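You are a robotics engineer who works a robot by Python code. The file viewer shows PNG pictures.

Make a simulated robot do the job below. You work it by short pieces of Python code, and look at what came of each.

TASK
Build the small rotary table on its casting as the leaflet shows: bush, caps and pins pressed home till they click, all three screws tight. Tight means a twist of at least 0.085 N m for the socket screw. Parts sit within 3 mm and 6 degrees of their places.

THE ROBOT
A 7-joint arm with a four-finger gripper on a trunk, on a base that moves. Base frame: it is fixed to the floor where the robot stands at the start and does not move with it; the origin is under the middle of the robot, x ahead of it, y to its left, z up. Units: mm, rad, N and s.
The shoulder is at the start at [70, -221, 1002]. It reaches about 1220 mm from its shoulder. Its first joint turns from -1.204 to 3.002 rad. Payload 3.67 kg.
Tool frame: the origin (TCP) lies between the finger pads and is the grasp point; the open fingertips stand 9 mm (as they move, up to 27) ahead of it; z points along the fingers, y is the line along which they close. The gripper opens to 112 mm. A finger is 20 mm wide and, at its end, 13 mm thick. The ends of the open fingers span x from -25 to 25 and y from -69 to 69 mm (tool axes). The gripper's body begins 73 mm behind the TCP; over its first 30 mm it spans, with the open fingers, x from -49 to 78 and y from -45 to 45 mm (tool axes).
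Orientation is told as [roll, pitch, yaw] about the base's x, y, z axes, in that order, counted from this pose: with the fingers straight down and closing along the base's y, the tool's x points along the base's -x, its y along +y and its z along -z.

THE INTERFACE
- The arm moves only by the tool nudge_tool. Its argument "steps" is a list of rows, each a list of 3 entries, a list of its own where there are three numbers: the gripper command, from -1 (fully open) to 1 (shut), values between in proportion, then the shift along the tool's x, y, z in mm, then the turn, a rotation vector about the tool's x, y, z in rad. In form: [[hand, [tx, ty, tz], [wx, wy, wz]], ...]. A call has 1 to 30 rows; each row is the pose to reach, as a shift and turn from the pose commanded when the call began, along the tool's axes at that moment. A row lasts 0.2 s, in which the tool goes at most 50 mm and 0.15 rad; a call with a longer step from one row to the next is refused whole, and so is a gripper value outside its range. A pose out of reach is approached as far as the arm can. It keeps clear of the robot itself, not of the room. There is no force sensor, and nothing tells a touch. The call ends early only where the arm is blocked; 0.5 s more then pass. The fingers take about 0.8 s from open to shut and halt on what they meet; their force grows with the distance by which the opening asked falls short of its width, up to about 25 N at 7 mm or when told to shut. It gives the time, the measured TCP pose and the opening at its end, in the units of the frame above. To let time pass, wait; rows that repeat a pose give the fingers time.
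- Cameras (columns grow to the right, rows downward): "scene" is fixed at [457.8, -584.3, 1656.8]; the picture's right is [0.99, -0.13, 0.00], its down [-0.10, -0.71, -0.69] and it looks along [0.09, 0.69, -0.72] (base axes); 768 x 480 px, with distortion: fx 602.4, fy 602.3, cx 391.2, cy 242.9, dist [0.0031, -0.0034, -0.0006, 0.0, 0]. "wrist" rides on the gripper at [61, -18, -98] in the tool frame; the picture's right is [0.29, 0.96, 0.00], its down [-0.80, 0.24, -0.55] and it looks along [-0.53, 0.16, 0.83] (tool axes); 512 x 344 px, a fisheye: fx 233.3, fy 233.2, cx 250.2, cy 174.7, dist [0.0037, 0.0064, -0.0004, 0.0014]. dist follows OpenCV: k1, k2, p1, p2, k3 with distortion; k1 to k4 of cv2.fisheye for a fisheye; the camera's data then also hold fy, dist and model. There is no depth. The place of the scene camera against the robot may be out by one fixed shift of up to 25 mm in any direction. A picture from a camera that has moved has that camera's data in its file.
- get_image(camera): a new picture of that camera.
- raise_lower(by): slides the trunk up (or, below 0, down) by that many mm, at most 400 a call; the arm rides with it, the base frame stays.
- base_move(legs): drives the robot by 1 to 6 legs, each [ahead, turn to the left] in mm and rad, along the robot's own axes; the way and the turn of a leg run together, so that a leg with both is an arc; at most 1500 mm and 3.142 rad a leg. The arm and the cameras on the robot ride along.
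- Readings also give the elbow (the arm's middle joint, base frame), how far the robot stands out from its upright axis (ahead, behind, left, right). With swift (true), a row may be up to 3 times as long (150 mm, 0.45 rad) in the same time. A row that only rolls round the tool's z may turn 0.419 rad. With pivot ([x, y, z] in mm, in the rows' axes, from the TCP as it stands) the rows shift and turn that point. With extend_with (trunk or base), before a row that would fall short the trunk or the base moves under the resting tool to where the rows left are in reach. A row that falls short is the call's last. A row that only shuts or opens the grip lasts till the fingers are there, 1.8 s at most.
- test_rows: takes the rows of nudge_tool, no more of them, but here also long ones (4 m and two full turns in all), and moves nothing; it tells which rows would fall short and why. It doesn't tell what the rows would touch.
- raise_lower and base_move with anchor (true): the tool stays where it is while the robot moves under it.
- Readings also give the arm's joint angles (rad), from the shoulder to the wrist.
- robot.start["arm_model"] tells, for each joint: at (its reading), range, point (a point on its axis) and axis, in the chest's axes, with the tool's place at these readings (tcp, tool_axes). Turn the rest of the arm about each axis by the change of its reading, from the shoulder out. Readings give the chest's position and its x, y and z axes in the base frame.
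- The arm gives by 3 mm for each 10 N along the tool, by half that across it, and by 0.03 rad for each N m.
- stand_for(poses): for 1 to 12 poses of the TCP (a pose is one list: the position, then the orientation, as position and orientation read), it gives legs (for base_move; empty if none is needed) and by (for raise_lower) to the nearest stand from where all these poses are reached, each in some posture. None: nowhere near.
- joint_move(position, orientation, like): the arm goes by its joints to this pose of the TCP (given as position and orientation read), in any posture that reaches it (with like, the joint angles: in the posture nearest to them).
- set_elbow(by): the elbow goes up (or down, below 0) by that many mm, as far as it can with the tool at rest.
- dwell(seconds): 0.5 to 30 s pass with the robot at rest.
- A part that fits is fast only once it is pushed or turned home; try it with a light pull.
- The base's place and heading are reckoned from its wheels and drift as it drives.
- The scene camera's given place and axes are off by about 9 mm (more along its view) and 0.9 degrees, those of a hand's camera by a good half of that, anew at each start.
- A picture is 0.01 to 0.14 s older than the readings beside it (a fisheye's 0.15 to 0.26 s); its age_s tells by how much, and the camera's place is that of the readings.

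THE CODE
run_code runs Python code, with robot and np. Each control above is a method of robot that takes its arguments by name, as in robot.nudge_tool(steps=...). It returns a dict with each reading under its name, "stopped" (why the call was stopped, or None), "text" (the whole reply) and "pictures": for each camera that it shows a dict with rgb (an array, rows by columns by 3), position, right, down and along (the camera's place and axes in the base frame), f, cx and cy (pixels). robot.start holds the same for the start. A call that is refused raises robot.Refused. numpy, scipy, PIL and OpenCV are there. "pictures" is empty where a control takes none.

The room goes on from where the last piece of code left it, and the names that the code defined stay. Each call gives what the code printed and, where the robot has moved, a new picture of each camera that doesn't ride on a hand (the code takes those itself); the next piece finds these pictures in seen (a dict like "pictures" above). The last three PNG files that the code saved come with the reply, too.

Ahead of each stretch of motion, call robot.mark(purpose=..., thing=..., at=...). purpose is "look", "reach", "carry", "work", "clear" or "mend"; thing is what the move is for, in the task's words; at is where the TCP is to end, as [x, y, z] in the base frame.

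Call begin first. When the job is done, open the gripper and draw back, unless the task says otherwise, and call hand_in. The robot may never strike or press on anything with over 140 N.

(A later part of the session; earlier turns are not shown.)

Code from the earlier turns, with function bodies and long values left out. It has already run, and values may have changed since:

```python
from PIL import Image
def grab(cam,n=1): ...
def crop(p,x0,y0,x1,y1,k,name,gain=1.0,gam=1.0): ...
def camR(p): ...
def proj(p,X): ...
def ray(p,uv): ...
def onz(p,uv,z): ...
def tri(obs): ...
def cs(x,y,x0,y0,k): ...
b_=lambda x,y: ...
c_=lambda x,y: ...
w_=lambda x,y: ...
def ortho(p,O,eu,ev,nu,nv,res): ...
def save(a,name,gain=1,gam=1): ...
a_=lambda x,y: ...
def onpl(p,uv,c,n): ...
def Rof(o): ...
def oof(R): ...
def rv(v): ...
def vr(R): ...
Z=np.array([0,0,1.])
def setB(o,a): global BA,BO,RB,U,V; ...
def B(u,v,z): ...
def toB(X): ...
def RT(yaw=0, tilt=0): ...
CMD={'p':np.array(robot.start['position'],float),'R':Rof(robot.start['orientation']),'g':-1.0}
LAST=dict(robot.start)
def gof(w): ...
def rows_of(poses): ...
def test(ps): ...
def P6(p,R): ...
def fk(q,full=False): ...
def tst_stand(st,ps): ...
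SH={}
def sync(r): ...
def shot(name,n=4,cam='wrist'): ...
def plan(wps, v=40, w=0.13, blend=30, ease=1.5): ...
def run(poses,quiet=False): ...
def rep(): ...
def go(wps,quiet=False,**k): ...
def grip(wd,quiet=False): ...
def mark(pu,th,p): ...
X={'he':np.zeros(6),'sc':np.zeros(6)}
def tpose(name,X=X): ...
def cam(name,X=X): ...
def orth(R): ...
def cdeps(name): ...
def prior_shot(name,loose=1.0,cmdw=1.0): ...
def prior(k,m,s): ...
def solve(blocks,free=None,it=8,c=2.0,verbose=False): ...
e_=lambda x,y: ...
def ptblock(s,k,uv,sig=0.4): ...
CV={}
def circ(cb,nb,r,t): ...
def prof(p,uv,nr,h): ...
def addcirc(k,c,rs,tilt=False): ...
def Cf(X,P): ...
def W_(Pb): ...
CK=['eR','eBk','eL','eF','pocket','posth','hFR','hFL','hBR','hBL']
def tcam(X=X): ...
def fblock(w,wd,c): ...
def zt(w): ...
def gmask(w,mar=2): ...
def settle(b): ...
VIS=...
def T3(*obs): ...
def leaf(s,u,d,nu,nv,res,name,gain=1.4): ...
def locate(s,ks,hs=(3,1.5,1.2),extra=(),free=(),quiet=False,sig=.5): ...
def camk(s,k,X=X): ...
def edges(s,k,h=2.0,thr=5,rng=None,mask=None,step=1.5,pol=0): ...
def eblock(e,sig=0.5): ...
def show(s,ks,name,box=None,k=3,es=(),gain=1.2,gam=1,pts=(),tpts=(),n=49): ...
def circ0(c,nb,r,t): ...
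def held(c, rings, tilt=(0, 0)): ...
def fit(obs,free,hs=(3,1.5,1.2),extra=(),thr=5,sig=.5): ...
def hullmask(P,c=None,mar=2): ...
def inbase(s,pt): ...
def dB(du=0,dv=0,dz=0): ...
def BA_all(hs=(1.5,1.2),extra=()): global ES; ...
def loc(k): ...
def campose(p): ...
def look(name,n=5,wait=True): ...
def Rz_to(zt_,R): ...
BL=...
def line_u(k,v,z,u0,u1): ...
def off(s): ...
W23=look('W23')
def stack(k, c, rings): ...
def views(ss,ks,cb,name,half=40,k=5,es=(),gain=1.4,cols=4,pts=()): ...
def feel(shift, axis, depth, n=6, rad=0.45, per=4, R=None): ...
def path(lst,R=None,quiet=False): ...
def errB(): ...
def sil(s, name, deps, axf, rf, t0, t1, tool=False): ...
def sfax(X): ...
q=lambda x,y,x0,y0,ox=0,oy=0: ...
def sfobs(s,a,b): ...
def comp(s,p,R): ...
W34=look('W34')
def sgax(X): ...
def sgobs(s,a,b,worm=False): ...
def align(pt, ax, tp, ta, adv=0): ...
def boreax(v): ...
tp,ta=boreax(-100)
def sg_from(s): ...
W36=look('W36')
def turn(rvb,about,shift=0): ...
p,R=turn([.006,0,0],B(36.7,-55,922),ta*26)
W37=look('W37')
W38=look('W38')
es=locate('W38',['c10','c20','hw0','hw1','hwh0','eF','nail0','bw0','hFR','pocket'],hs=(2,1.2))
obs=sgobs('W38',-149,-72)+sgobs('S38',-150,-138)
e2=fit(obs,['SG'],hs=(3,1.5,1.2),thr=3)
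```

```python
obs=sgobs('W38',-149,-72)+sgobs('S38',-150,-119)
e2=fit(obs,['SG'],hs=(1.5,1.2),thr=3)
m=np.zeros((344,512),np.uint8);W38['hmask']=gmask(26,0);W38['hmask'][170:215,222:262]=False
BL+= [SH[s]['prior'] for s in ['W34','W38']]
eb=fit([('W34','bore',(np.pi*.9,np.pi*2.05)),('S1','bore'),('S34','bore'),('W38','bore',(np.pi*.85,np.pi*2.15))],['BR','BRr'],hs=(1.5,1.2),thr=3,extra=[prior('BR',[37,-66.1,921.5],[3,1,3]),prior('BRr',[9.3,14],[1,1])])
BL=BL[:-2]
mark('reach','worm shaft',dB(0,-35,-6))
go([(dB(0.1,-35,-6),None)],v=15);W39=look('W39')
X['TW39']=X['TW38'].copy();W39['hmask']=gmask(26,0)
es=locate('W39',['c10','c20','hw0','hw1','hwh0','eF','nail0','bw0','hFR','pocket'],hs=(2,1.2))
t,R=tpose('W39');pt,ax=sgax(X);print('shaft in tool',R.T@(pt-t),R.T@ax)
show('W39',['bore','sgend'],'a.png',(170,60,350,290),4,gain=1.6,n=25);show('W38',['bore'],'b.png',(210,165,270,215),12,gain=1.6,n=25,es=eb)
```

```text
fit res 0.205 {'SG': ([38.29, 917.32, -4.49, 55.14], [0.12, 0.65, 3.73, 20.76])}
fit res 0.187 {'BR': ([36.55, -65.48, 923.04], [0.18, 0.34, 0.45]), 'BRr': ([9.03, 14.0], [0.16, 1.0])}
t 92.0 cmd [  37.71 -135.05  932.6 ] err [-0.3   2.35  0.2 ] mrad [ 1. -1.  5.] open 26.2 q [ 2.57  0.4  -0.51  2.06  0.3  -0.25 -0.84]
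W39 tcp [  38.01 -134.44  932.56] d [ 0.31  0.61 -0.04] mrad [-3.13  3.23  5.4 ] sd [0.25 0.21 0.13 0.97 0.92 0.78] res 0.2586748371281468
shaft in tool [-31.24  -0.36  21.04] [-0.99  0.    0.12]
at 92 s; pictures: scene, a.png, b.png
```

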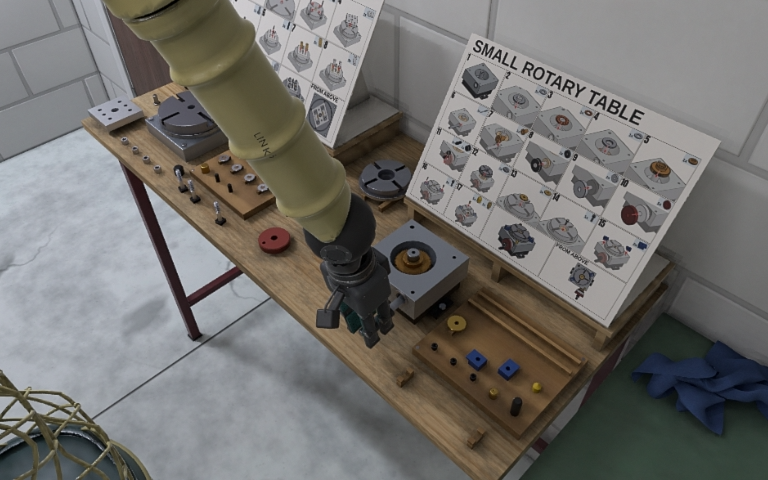

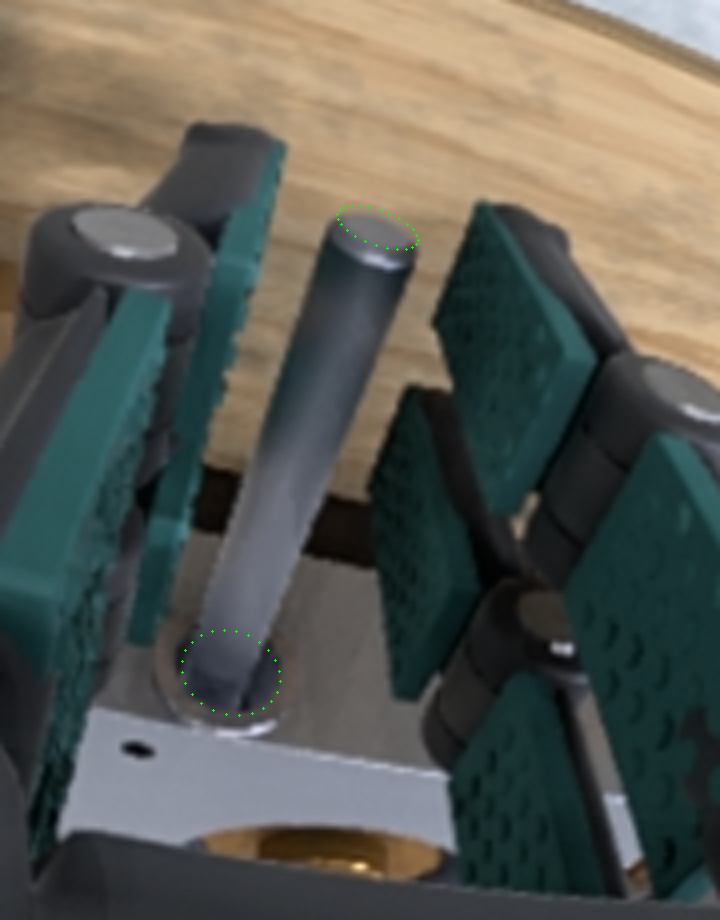

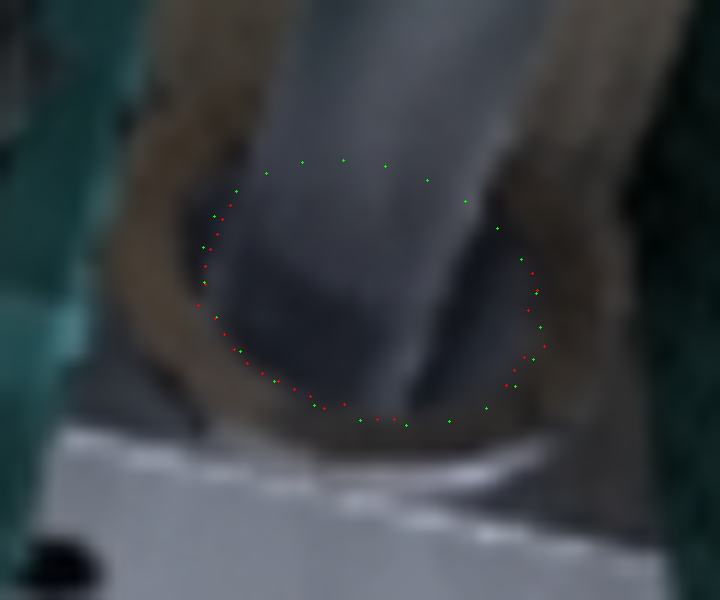

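```python
X['BR']=np.array([37.5,-66,922.6]);X['BRr'][0]=9.8
W39['hmask'][205:245,208:250]=False
CV['sgend']=(['SG','SGe'],lambda X,t:circ0(sgax(X)[0]+sgax(X)[1]*(X['SGe'][0]+100),sgax(X)[1],X['SGe'][1],t),True)
X['SGe'][:]=[-151.5,5]
obs=[('W34','bore',(np.pi*.9,np.pi*2.05)),('S1','bore'),('W38','bore',(np.pi*.85,np.pi*2.15)),('W39','bore',(np.pi*.85,np.pi*2.15))]
eb=fit(obs,['BR','BRr'],hs=(1.,.8),thr=3,extra=[prior('BR',[37,-66.1,921.5],[3,1,3]),prior('BRr',[9.3,14],[1,1])])
e2=fit(sgobs('W38',-149,-72)+sgobs('S38',-150,-119)+sgobs('W39',-148,-72)+[('W39','sgend')],['SG','SGe'],hs=(1.5,1.2),thr=3)
views(['W38','W39','S1'],['bore'],X['BR'],'b.png',24,10,es=eb,gain=1.8)
grip(0);W40=look('W40');W40['hmask']=W34['hmask'].copy();X['TW40']=X['TW39'].copy()
es=locate('W40',['c10','c20','hw0','hw1','hwh0','eF','nail0','bw0','hFR','pocket'],hs=(2,1.2))
show('W40',['bore','sgend'],'a.png',(170,60,350,290),4,gain=1.6,n=25)
```

```text
fit res 0.133 {'BR': ([37.25, -65.34, 921.83], [0.12, 0.36, 0.35]), 'BRr': ([9.71, 14.0], [0.11, 1.0])}
fit res 0.171 {'SG': ([38.35, 917.58, -2.06, 67.16], [0.09, 0.48, 2.76, 14.48]), 'SGe': ([-151.22, 5.35], [0.23, 0.17])}
t 93.0 cmd [  37.71 -135.05  932.6 ] err [0.   2.24 0.3 ] mrad [-2. -0.  3.] open 11.8 q [ 2.57  0.4  -0.51  2.06  0.3  -0.25 -0.84]
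W40 tcp [  37.84 -134.14  933.24] d [0.13 0.91 0.64] mrad [-4.07  3.03  4.83] sd [0.2  0.16 0.13 0.93 0.89 0.73] res 0.26034668685688295
at 94 s; pictures: scene, b.png, a.png
```

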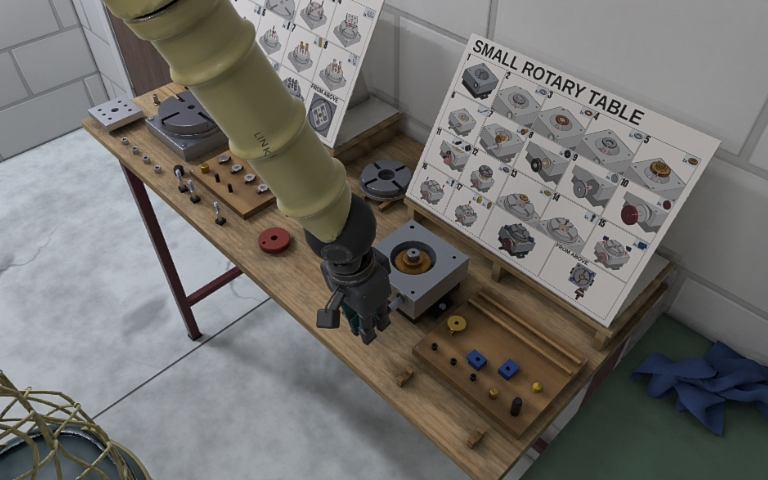

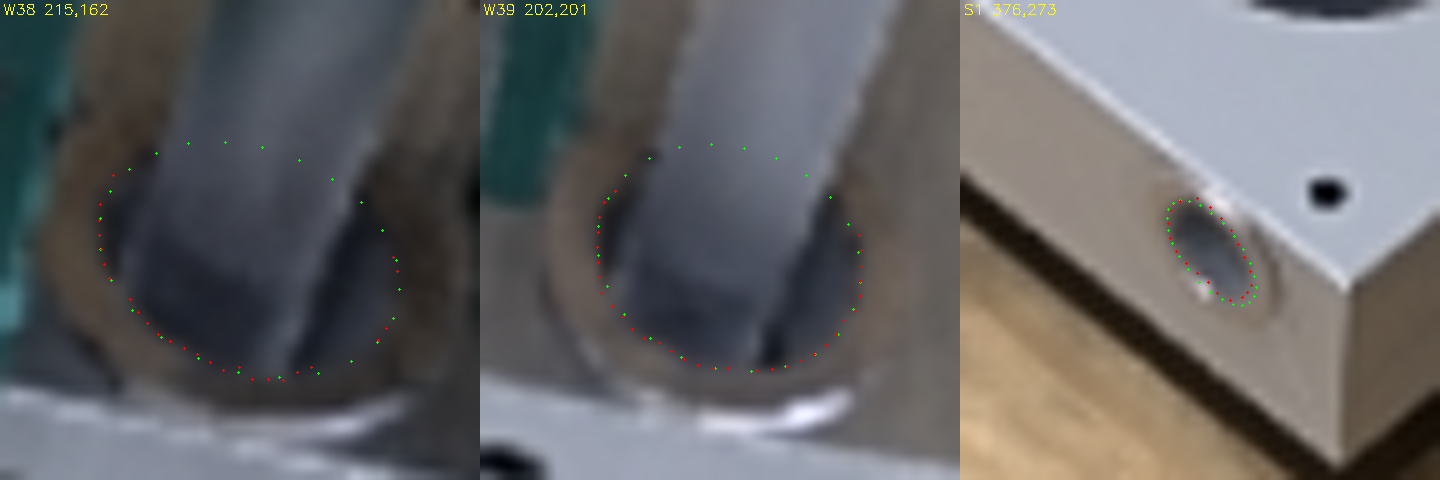

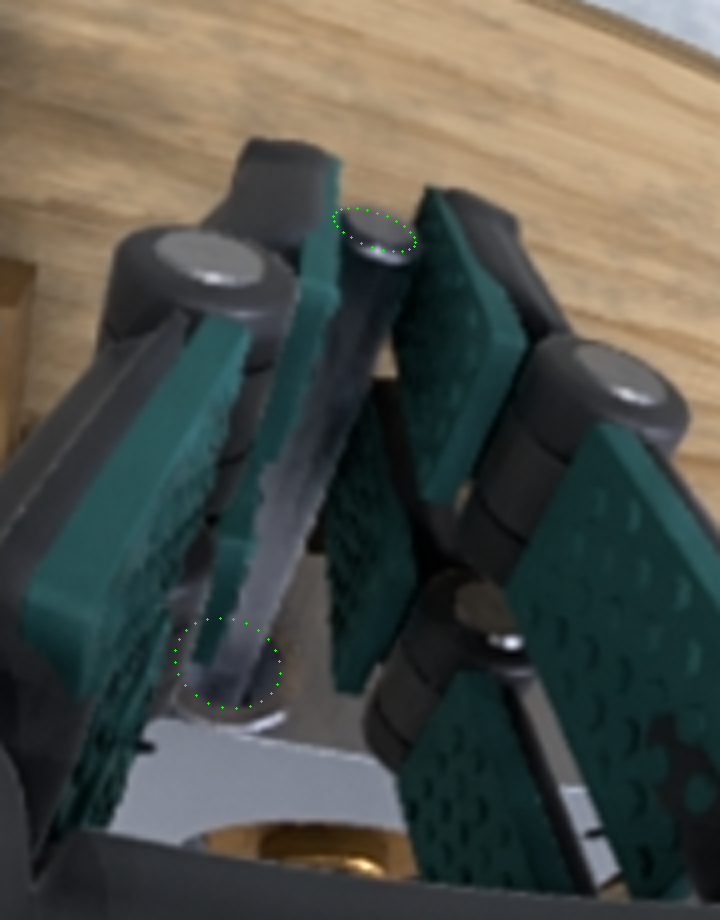

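```python
X['SG']=np.array([38.25,914.55+45*.06,-3,60]);pt,ax=sgax(X)
t,R=tpose('W40');SHT=(R.T@(pt-t),R.T@ax)
tp,ta=boreax(-100);ta2=rv(U*.004)@ta
p1,R1=align(pt,ax,tp+Z*.3+U*.2,ta2,0)
mark('work','worm shaft',p1+ta*30)
go([(p1,R1),(p1+ta*10,R1)],v=4,w=.03,blend=2);W41=look('W41');rep();W41['hmask']=W34['hmask'].copy()
LK=['c10','c20','hw0','hw1','hwh0','eF','nail0','bw0','hFR','pocket']
es=locate('W41',LK,hs=(3,2,1.2));sg_from('W41')
show('W41',['bore'],'a.png',(170,60,350,290),4,gain=1.6,n=25)
```

```text
t 95.1 cmd [  37.09 -124.14  939.41] err [-0.24  1.77 -0.51] mrad [-1.  2.  3.] open 11.8 q [ 2.53  0.35 -0.51  2.01  0.3  -0.34 -0.81]
t 95.6 cmd [  37.09 -124.14  939.41] err [-0.34  1.47 -0.41] mrad [-1.  2.  3.] open 11.8 q [ 2.53  0.35 -0.51  2.01  0.3  -0.35 -0.81]
W41 tcp [  37.03 -123.2   939.49] d [-0.06  0.94  0.08] mrad [-2.91  6.59  3.64] sd [0.19 0.15 0.13 0.96 0.88 0.69] res 0.23210462796174652
from hand [ 37.4  921.61  -3.83   5.18]
at 96 s; pictures: scene, a.png
```

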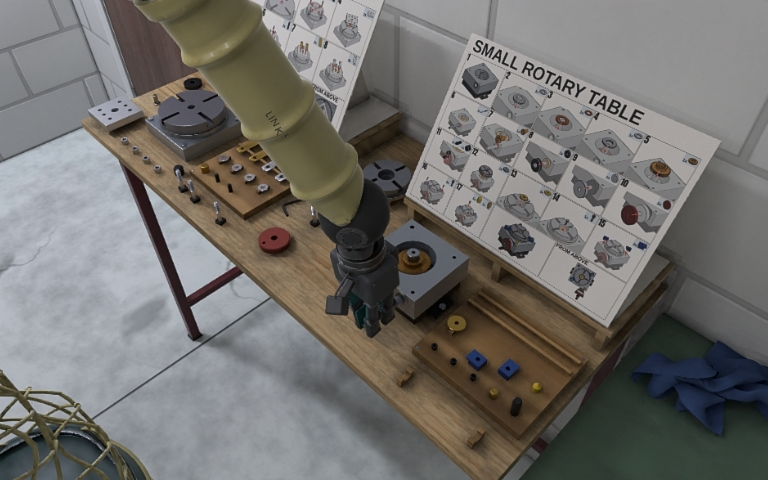

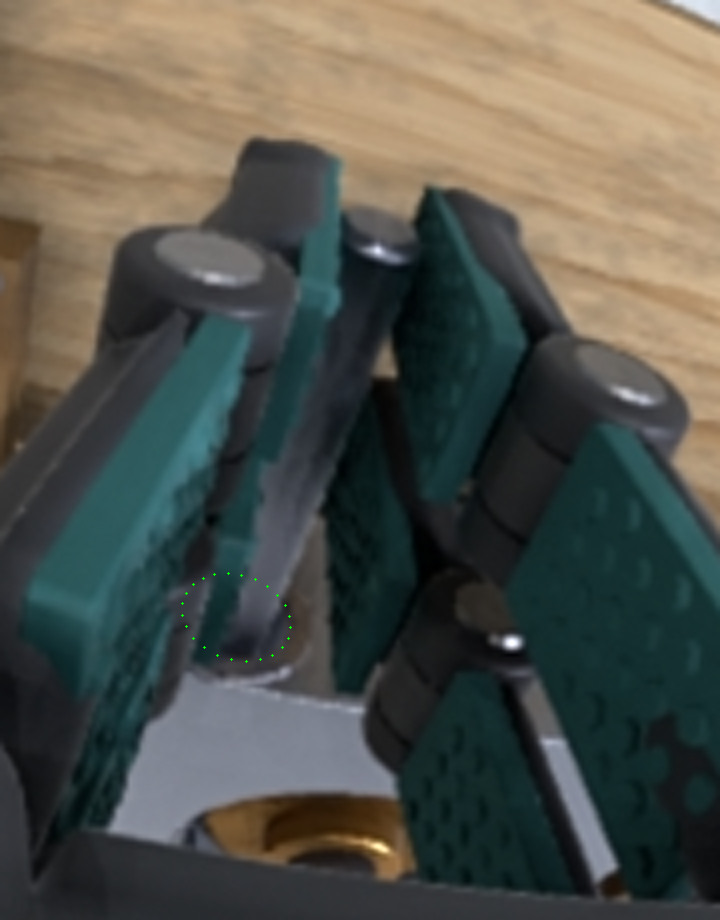

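```python
for st in (6,5,4,4,4,3):
    go([(CMD['p']+ta*st,None)],v=4,ease=1)
    if errB()[1]<-0.3: break
W42=look('W42');rep();W42['hmask']=W34['hmask'].copy()
es=locate('W42',LK,hs=(3,2,1.2));sg_from('W42')
show('W42',['bore'],'a.png',(170,60,350,290),4,gain=1.6,n=25)
```

```text
t 96.5 cmd [  37.06 -118.14  939.41] err [ 0.77  1.73 -0.51] mrad [1. 2. 3.] open 11.8 q [ 2.52  0.35 -0.51  2.    0.3  -0.35 -0.8 ]
t 97.5 cmd [  37.03 -113.14  939.41] err [-1.06  1.99 -0.11] mrad [1. 2. 3.] open 11.8 q [ 2.52  0.35 -0.5   1.99  0.3  -0.36 -0.8 ]
t 98.4 cmd [  37.01 -109.14  939.41] err [-0.53  1.9  -0.01] mrad [-1.  3.  6.] open 11.8 q [ 2.51  0.35 -0.5   1.98  0.3  -0.37 -0.8 ]
t 99.3 cmd [  37.   -105.14  939.41] err [0.07 0.75 0.39] mrad [-1.  2.  3.] open 11.8 q [ 2.51  0.34 -0.5   1.97  0.3  -0.37 -0.79]
t 100.2 cmd [  36.98 -101.14  939.41] err [-0.65 -2.42 -0.61] mrad [-2.  5.  2.] open 11.8 q [ 2.5   0.34 -0.5   1.97  0.3  -0.38 -0.79]
t 100.7 cmd [  36.98 -101.14  939.41] err [-0.79 -2.43 -0.61] mrad [-2.  3.  2.] open 11.8 q [ 2.5   0.34 -0.5   1.97  0.3  -0.37 -0.79]
W42 tcp [  36.89 -103.9   939.52] d [-0.09 -2.76  0.12] mrad [-3.34  6.94  2.88] sd [0.15 0.11 0.11 0.94 0.86 0.59] res 0.2028576724774326
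from hand [ 37.33 921.54  -3.08   4.74]
at 101 s; pictures: scene, a.png
```

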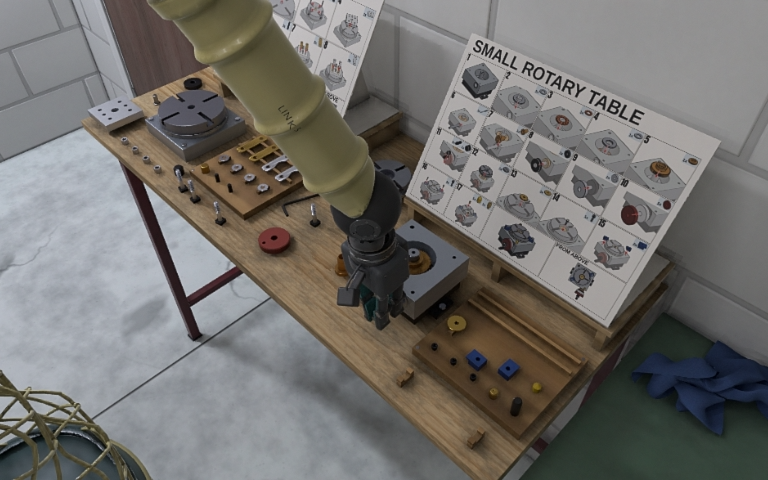

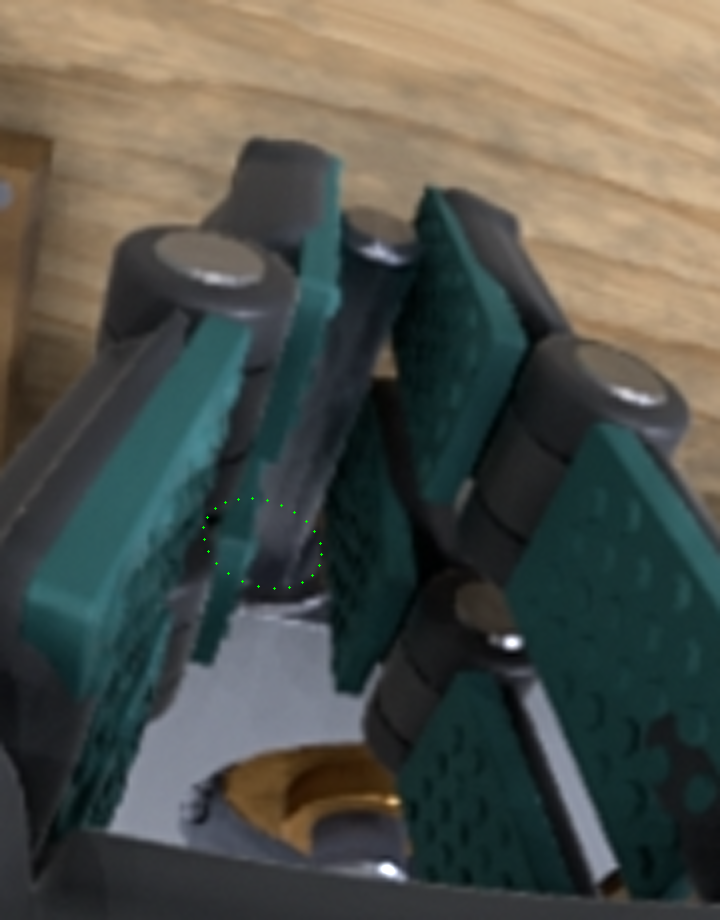

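```python
mark('clear','worm shaft',CMD['p']-ta*3.6)
go([(CMD['p']-ta*3.6,None)],v=4,ease=1,quiet=True);grip(30);W43=look('W43');W43['hmask']=gmask(30,0)
es=locate('W43',LK,hs=(3,2,1.2))
mark('reach','bush',B(-114,-55,900))
go([(dB(0,-25,45),None)],v=25);W44=look('W44');S44=shot('S44',5,'scene');W44['hmask']=gmask(30,0)
es=locate('W44',LK+['hFL','posth','eL','eR'],hs=(3,2,1.2))
X['SG']=np.array([37.4,920.,-4,20]);X['SGe'][0]=-122
e2=fit(sgobs('W43',-120,-72)+sgobs('S44',-120,-72)+sgobs('W44',-120,-72)+[('W43','sgend'),('W44','sgend')],['SG','SGe'],hs=(2.5,1.5,1.2),thr=3)
show('W44',['bore'],'a.png',es=e2,gain=1.5);show('S44',['bore'],'b.png',(345,275,425,340),9,gain=1.5,n=25,es=e2)
```

```text
t 102.7 cmd [  36.99 -104.74  939.41] err [-2.1   1.79 -0.31] mrad [-0. -1. -3.] open 30.3 q [ 2.5   0.34 -0.5   1.97  0.3  -0.36 -0.78]
W43 tcp [  35.82 -103.32  939.22] d [-1.17  1.42 -0.18] mrad [-1.62  2.94 -0.8 ] sd [0.17 0.14 0.11 0.96 0.85 0.62] res 0.18110865387659006
t 105.1 cmd [  36.99 -129.74  984.41] err [-1.89  1.88  1.29] mrad [-0. -1. -3.] open 30.3 q [ 2.61  0.3  -0.55  2.03  0.28 -0.41 -0.78]
W44 tcp [  35.77 -128.38  986.48] d [-1.22  1.36  2.07] mrad [ 1.03  3.25 -1.44] sd [0.21 0.17 0.16 0.87 0.77 0.7 ] res 0.17751193331557583
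fit res 0.246 {'SG': ([37.9, 918.18, -24.09, -55.42], [0.07, 0.42, 3.57, 15.93]), 'SGe': ([-122.47, 5.94], [0.27, 0.13])}
at 106 s; pictures: scene, a.png, b.png
```

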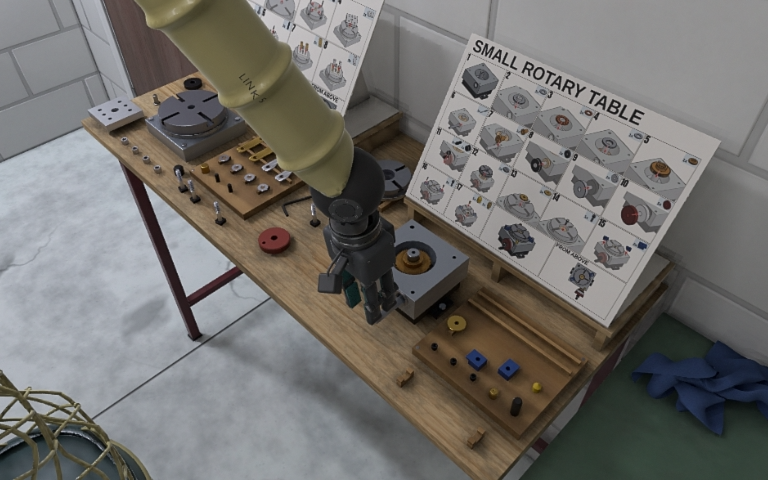

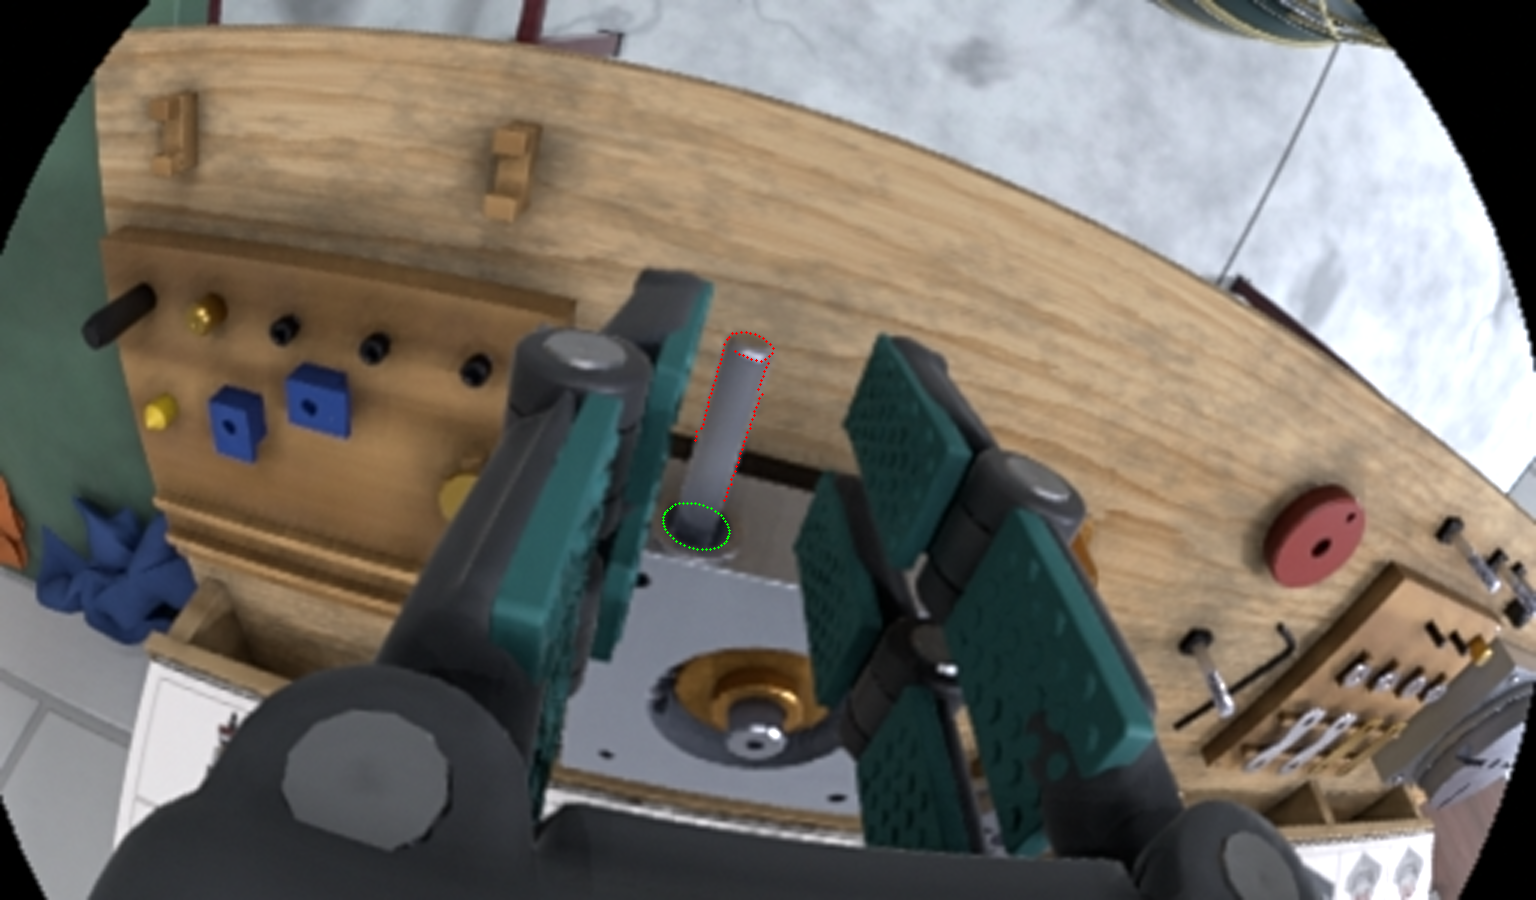

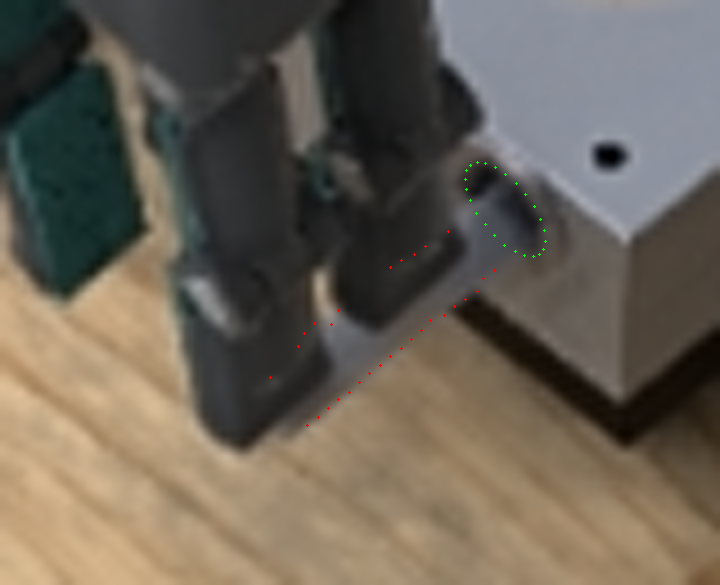

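```python
c=toB(X['pbush']);print(c)
bk=stack('BU',c,[(6.5,c[2]),(9,c[2]),(15,867),(15,859)])
es=fit([(s,k) for s in ['W2','W3','S1'] for k in bk[:1]],['BU',bk[0]],hs=(1.5,1.2))
X[bk[1]][1]=X[bk[0]][1]
X['BUr']=np.array([9.6]);buax=lambda X:(B(X['BU'][0],X['BU'][1],0),Z)
obs=[(s,k) for s in ['W2','W3','S1','W36'] for k in sil(s,'bu',['BU','BUr'],buax,lambda X:X['BUr'][0],880,890)]
e2=fit(obs,['BUr'],hs=(1.5,1.2))
views(['W2','W3','W36','W37','W8','S1'],bk,[c[0],c[1],878],'a.png',26,10,cols=3,es=es+e2,gain=1.5)
```

```text
[-113.1   -56.31  895.23]
fit res 0.088 {'BU': ([-113.04, -56.44], [0.13, 0.13]), 'BU_0': ([6.43, 896.03], [0.09, 0.26])}
fit res 0.115 {'BUr': ([9.22], [0.26])}
at 106 s; pictures: a.png
```

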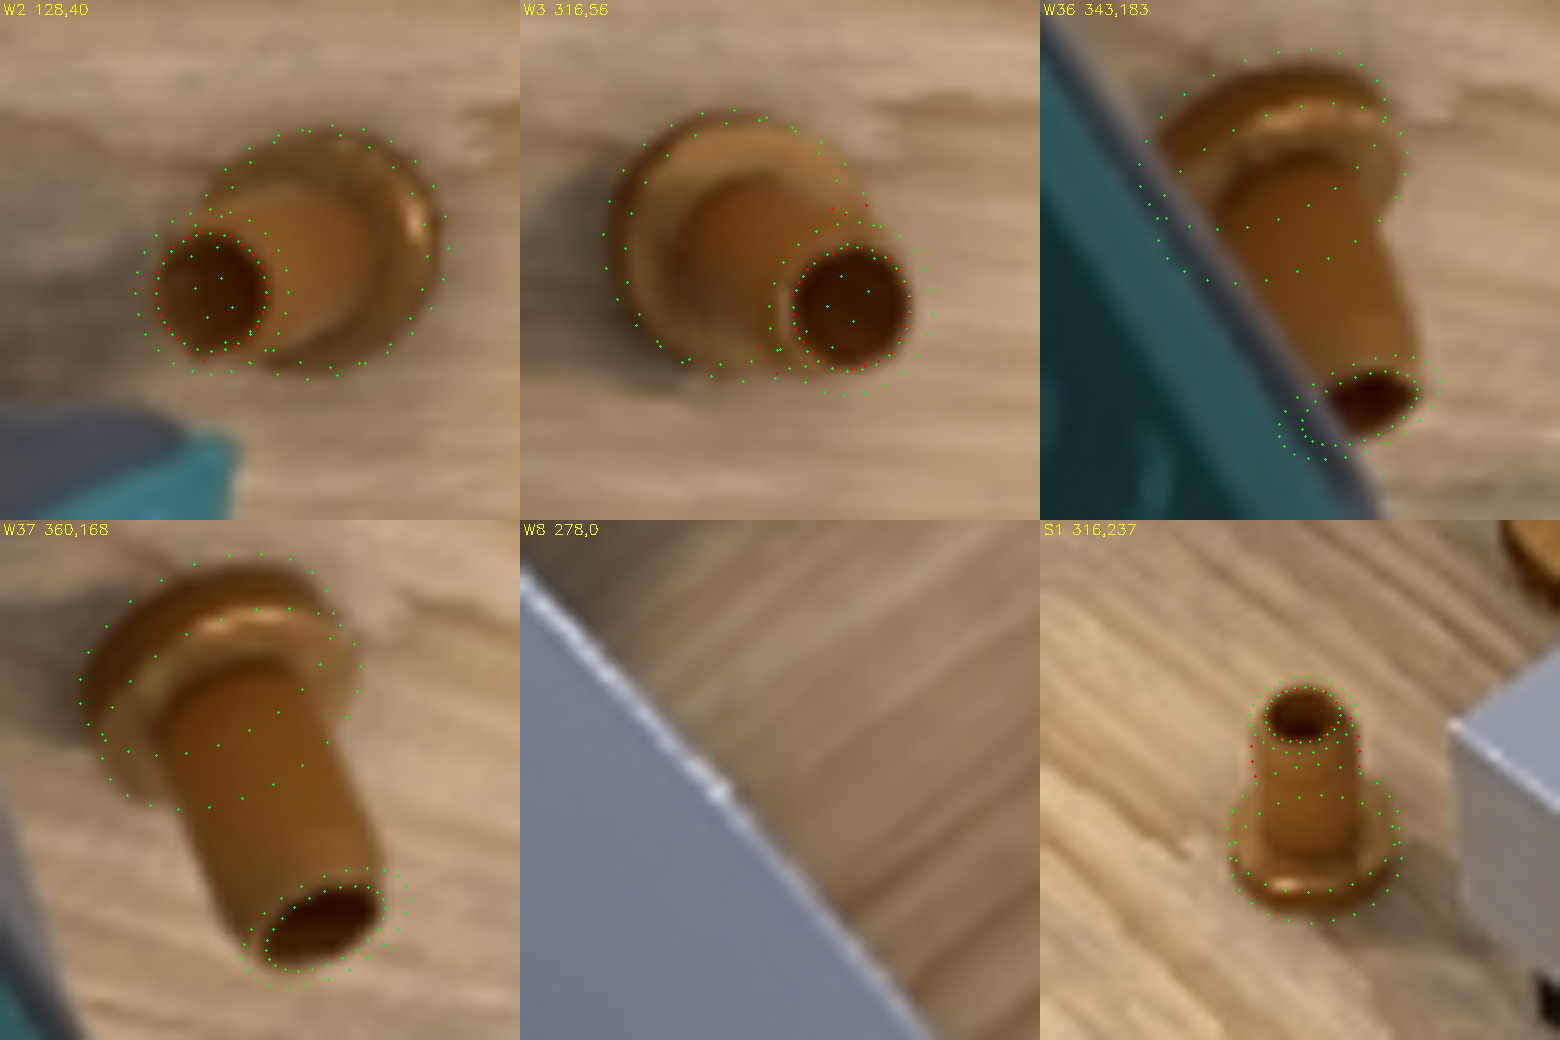

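```python
Rb=RT(180,-75);bu=B(X['BU'][0],X['BU'][1],0)
# the bush's axis passes the tool point (-15,0,12); that point stands 21.5 mm over the bench
def tcp_for(Rt,ptool,pw): return pw-Rt@np.array(ptool,float)
pb=tcp_for(Rb,[-15,0,12],bu+Z*882.5);print(toB(pb),[toB(pb+Rb@np.array(q)) for q in [(-25,0,27),(-25,0,0),(-49,0,-73),(-49,0,-103),(5,0,27)]])
Ri=RT(180,15)
seq=[(B(-20,-150,1010),RT(-90,0)),(B(-100,-140,990),RT(-170,-20)),(pb-Rb[:,2]*45,Rb),(pb,Rb),(pb+Z*60-V*20,Rb),(B(-20,-160,965),RT(180,-20)),(B(37,-140,935),Ri),(B(37,-95,935),Ri),(B(37,-130,935),RT(180,0)),(B(37,-95,935),RT(180,0))]
print(test(seq))
seq2=seq+[(B(-100,-100,1050),RT(180,0)),(B(-826,99,1000),RT(200,0)),(B(-826,99,890),RT(200,0)),(B(-826,99,1000),RT(200,0)),(B(-100,-130,1020),RT(180,-10)),(B(35,-170,980),RT(180,-45)),(B(35,-190,922),RT(180,-90)),(B(35,-100,922),RT(180,-90))]
print(test(seq2))
```

```text
[-113.04  -64.15  900.09] [array([-113.04,  -44.54,  868.96]), array([-113.04,  -70.62,  875.95]), array([-113.04, -147.35,  871.66]), array([-113.04, -176.32,  879.42]), array([-113.04,  -36.78,  897.94])]
every row is in reach
every row is in reach
at 106 s; pictures: scene
```

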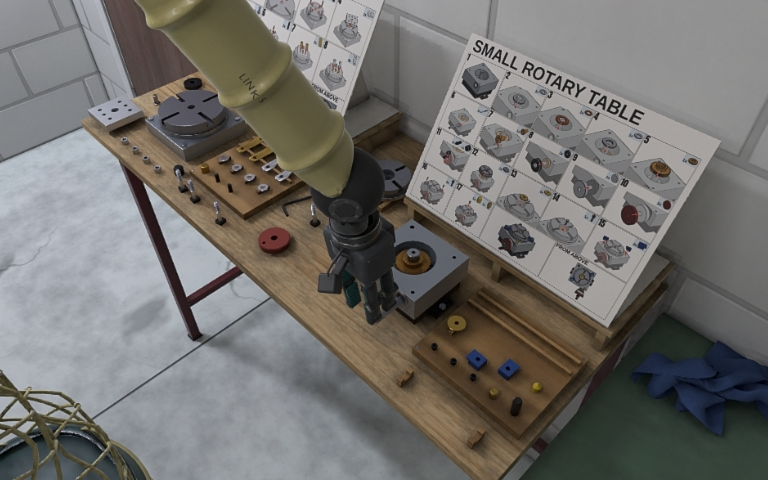

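```python
mark('reach','bush',pb)
go([(B(-20,-150,1005),RT(-90,0),38),(B(-100,-135,975),RT(-170,-25)),(pb-V*38+Z*8,Rb)],v=40,w=.145);W45=look('W45');S45=shot('S45',6,'scene');print(LAST['text'])
show('W45',bk+['eL','eF','hFL','dial0','bore'],'a.png',gain=1.4,n=25)
X['SG']=np.array([37.4,919.,-4,20])
e2=fit(sgobs('W43',-120,-72)+sgobs('S45',-120,-72)+sgobs('W44',-120,-72),['SG'],hs=(1.5,1.2),thr=3)
show('S45',['bore','sgend'],'b.png',(355,280,425,335),10,gain=1.5,n=25,es=e2)
```

```text
t 111.8 cmd [-113.04 -102.15  908.09] err [0.5  1.83 1.11] mrad [ 0.  1. -7.] open 38.4 q [ 2.08  0.16 -0.38  2.37  2.85 -1.64  0.17]
t: 112.3
position: [440.7, 109.8, 909.1]
orientation: [-0.003, 1.307, -2.482]
opening: 38.4
joint angles: [2.084, 0.157, -0.386, 2.367, 2.84, -1.637, 0.176]
elbow: [309.8, 128.6, 1421.8]
trunk travel left (down, up): [-650.0, 190.0]
robot x, y, heading: [-295.6, -2.6, 0.744]
stands out: [654.0, 280.0, 300.0, 457.0]
chest position: [-299.1, -0.3, 1201.5]
chest axes: [[0.7365, 0.6765, -0.0003], [-0.6765, 0.7365, 0.0004], [0.0005, -0.0001, 1.0]]
fit res 0.237 {'SG': ([38.04, 918.99, -8.95, 47.62], [0.07, 0.37, 5.26, 27.47])}
at 112 s; pictures: scene, a.png, b.png
```

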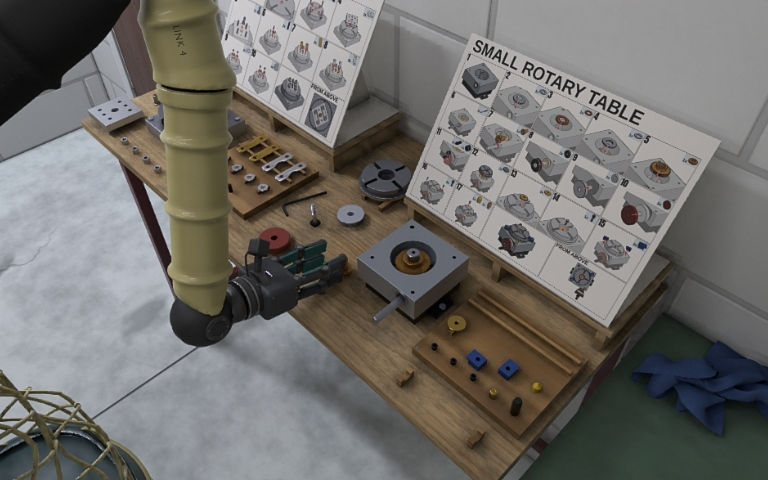

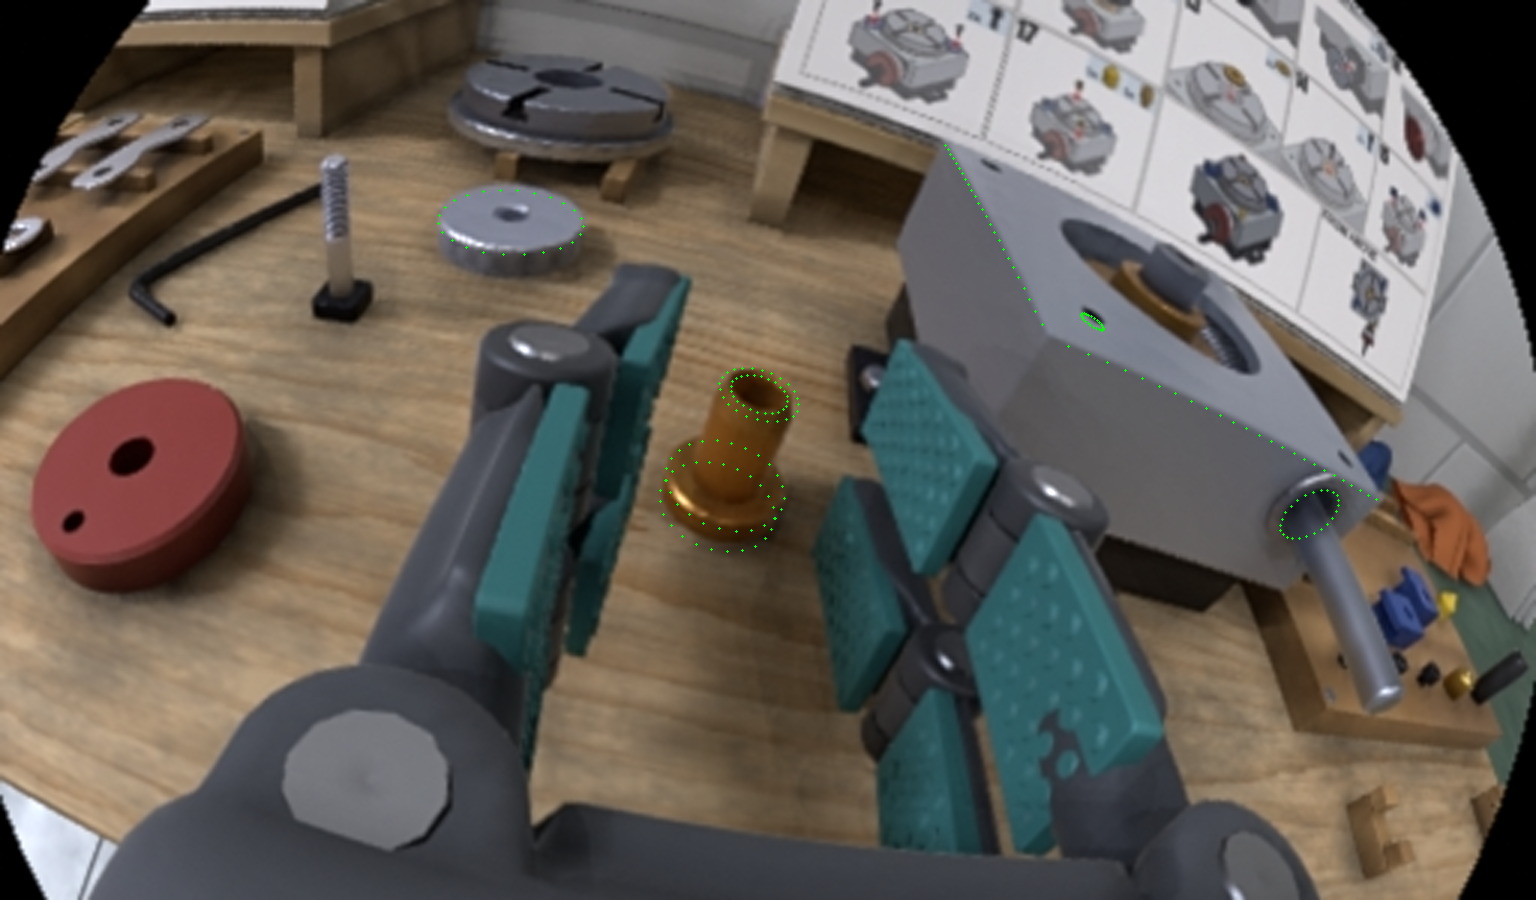

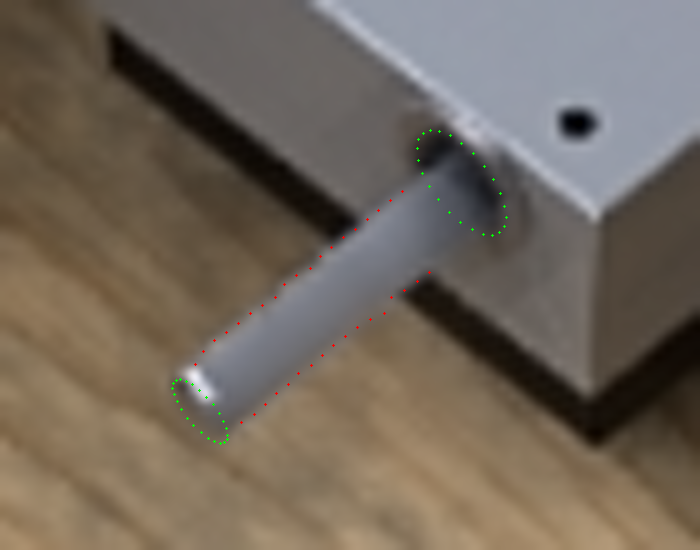

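```python
VIS['W45']=['eL','eF','eBk','pocket','hFL','hw0','hw1','hwh0','dial0','dial1','BU_0']
VIS['W2']+=['BU_0'];VIS['W3']=VIS['W3']+['BU_0'];VIS['S1']=VIS['S1']+['BU_0']
VIS['W30']=CK;VIS['W23']=CK;VIS['W24']=['dial0','dial1'];VIS['W44']=['c10','c20','hw0','hw1','hwh0','eF','pocket','posth','hFR','hBR','hBL'];VIS['W31']=['c10','c20']
W23.pop('hmask',None)
BL+=[SH[s]['prior'] for s in ['W45','W30','W23','W24','W44','W31']]
locate('W45',VIS['W45'])
sd=BA_all()
for k in ['he','sc','C','Cd','Cpost','hw','dial','BU','BU_0','TW45','c1','c2']: print(k,X[k],sd[k])
for s in ['W38','W39','W43']: locate(s,LK,hs=(2,1.2),quiet=True)
obs=[('W34','bore',(np.pi*.9,np.pi*2.05)),('S1','bore'),('W38','bore',(np.pi*.85,np.pi*2.15)),('W39','bore',(np.pi*.85,np.pi*2.15)),('W45','bore',(np.pi*.85,np.pi*2.15)),('W44','bore',(np.pi*.85,np.pi*2.15))]
eb=fit(obs,['BR','BRr'],hs=(1.2,1),thr=3,extra=[prior('BR',[37,-66.1,921.5],[3,1,3]),prior('BRr',[9.3,14],[1,1])])
e2=fit(sgobs('W43',-120,-72)+sgobs('S45',-120,-72)+sgobs('W44',-120,-72)+sgobs('W45',-120,-72),['SG'],hs=(1.5,1.2),thr=3)
a=show('W45',['bore','sgend'],None,(410,145,490,245),8,gain=1.5,n=25,es=e2+eb);b=show('W45',bk,None,(205,110,285,210),8,gain=1.4,n=25)
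Image.fromarray(np.hstack([a,b])).save('a.png')
```

```text
W45 tcp [-113.39 -102.36  908.85] d [-0.34 -0.21  0.76] mrad [-8.71  3.31  0.88] sd [0.09 0.07 0.05 0.45 0.42 0.61] res 0.29374415875405385
he [-6.12  0.18  3.33  3.56  2.93  3.7 ] [0.21 0.14 0.43 0.63 0.66 0.78]
sc [20.01 10.92 -3.83  4.66  1.53 13.62] [1.22 0.98 1.38 1.19 1.08 0.97]
C [ -0.71   1.5  935.31   2.34] [0.16 0.21 0.4  0.85]
Cd [64.77 64.63 65.18 64.97] [0.08 0.08 0.07 0.07]
Cpost [12.2   3.01  8.7 ] [    0.08     0.03 10000.  ]
hw [-252.6   -99.82  872.87] [0.34 0.34 0.45]
dial [-203.34   43.66  870.9 ] [0.28 0.34 0.43]
BU [-113.25  -55.74] [0.22 0.29]
BU_0 [  6.58 895.9 ] [0.07 0.42]
TW45 [ 0.33  0.94  0.58 -3.09  5.12  1.16] [0.3  0.28 0.27 0.82 0.83 0.9 ]
c1 [180.99 -47.41 888.22] [0.23 0.23 0.45]
c2 [222.55 -28.75 888.12] [0.25 0.23 0.44]
fit res 0.149 {'BR': ([37.36, -65.16, 921.7], [0.09, 0.14, 0.18]), 'BRr': ([9.72, 14.0], [0.09, 1.0])}
fit res 0.194 {'SG': ([37.94, 918.62, -11.17, 20.29], [0.03, 0.07, 2.68, 5.46])}
at 112 s; pictures: a.png
```

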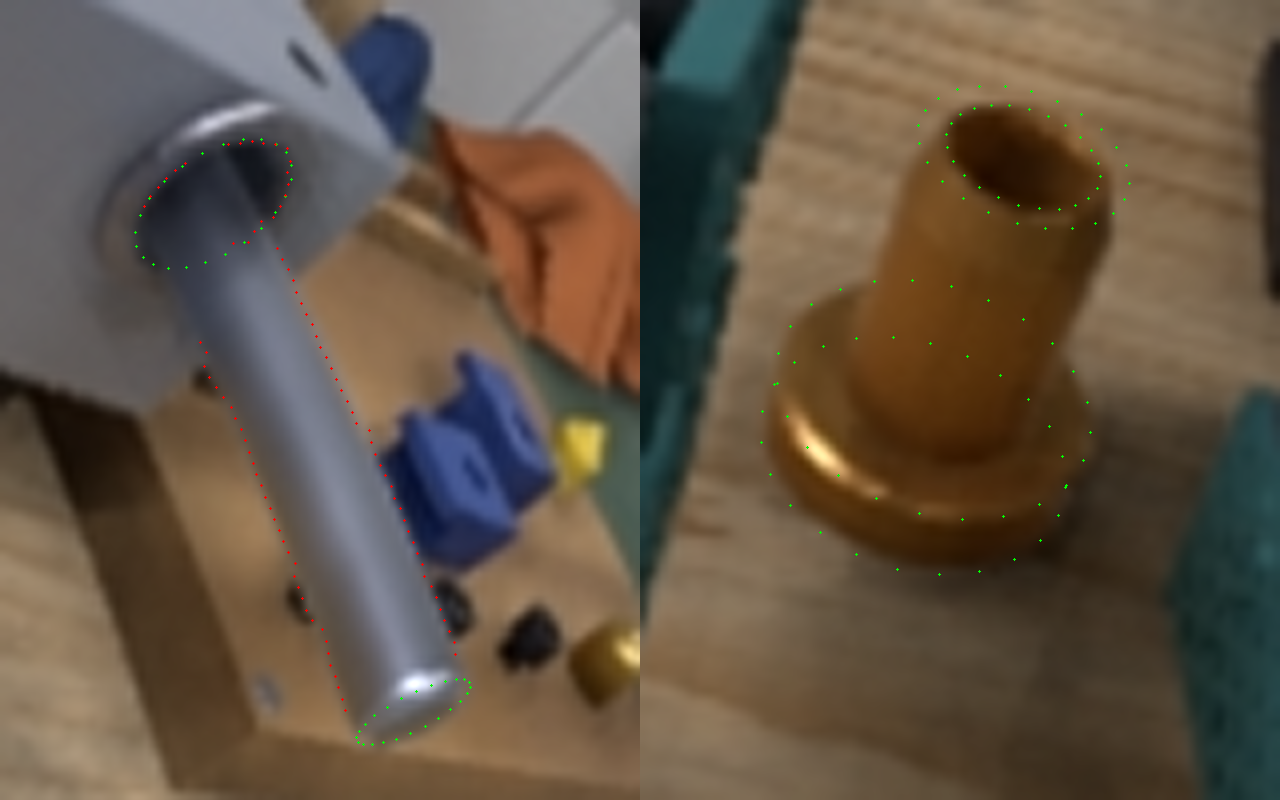

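```python
bu=B(X['BU'][0],X['BU'][1],0);pb=tcp_for(Rb,[-15,-.3,12],bu+Z*883)
p,R=comp('W45',pb,Rb)
go([(p-V*22+Z*1,R),(p,R)],v=15,blend=8);W46=look('W46')
es=locate('W46',VIS['W45'],hs=(3,1.5,1.2));t,Rt=tpose('W46');print('nose in tool',Rt.T@(bu+Z*895.9-t),Rt.T@Z,inbase('W46',[-25,0,27]))
grip(8);W47=look('W47');es=locate('W47',VIS['W45'][:-1],hs=(2,1.2));t,Rt=tpose('W47');print('nose in tool',Rt.T@(bu+Z*895.9-t),Rt.T@Z*1000)
show('W47',bk,'a.png',(170,70,330,240),5,gain=1.4,n=25)
```

```text
t 114.4 cmd [-112.42  -64.29  900.01] err [-1.11  1.54 -0.21] mrad [-1. -3.  2.] open 38.4 q [ 2.09  0.22 -0.33  2.29  2.84 -1.55  0.11]
W46 tcp [-112.03  -63.78  899.17] d [ 0.39  0.51 -0.84] mrad [-4.73 -3.94  1.72] sd [0.06 0.05 0.03 0.38 0.36 0.47] res 0.24756924024436402
nose in tool [-1.09 -1.23  8.61] [ 0.97  0.   -0.26] [-111.89  -44.13  868.06]
t 115.6 cmd [-112.42  -64.29  900.01] err [-0.67  2.09 -0.51] mrad [ 0. -3.  1.] open 17.8 q [ 2.09  0.22 -0.33  2.29  2.84 -1.55  0.11]
W47 tcp [-111.97  -63.52  899.04] d [ 0.44  0.77 -0.98] mrad [-5.85 -3.19 -1.87] sd [0.09 0.08 0.05 0.44 0.45 0.72] res 0.2554134651099662
nose in tool [-1.01 -1.31  8.32] [ 965.94    3.91 -258.73]
at 116 s; pictures: scene, a.png
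```

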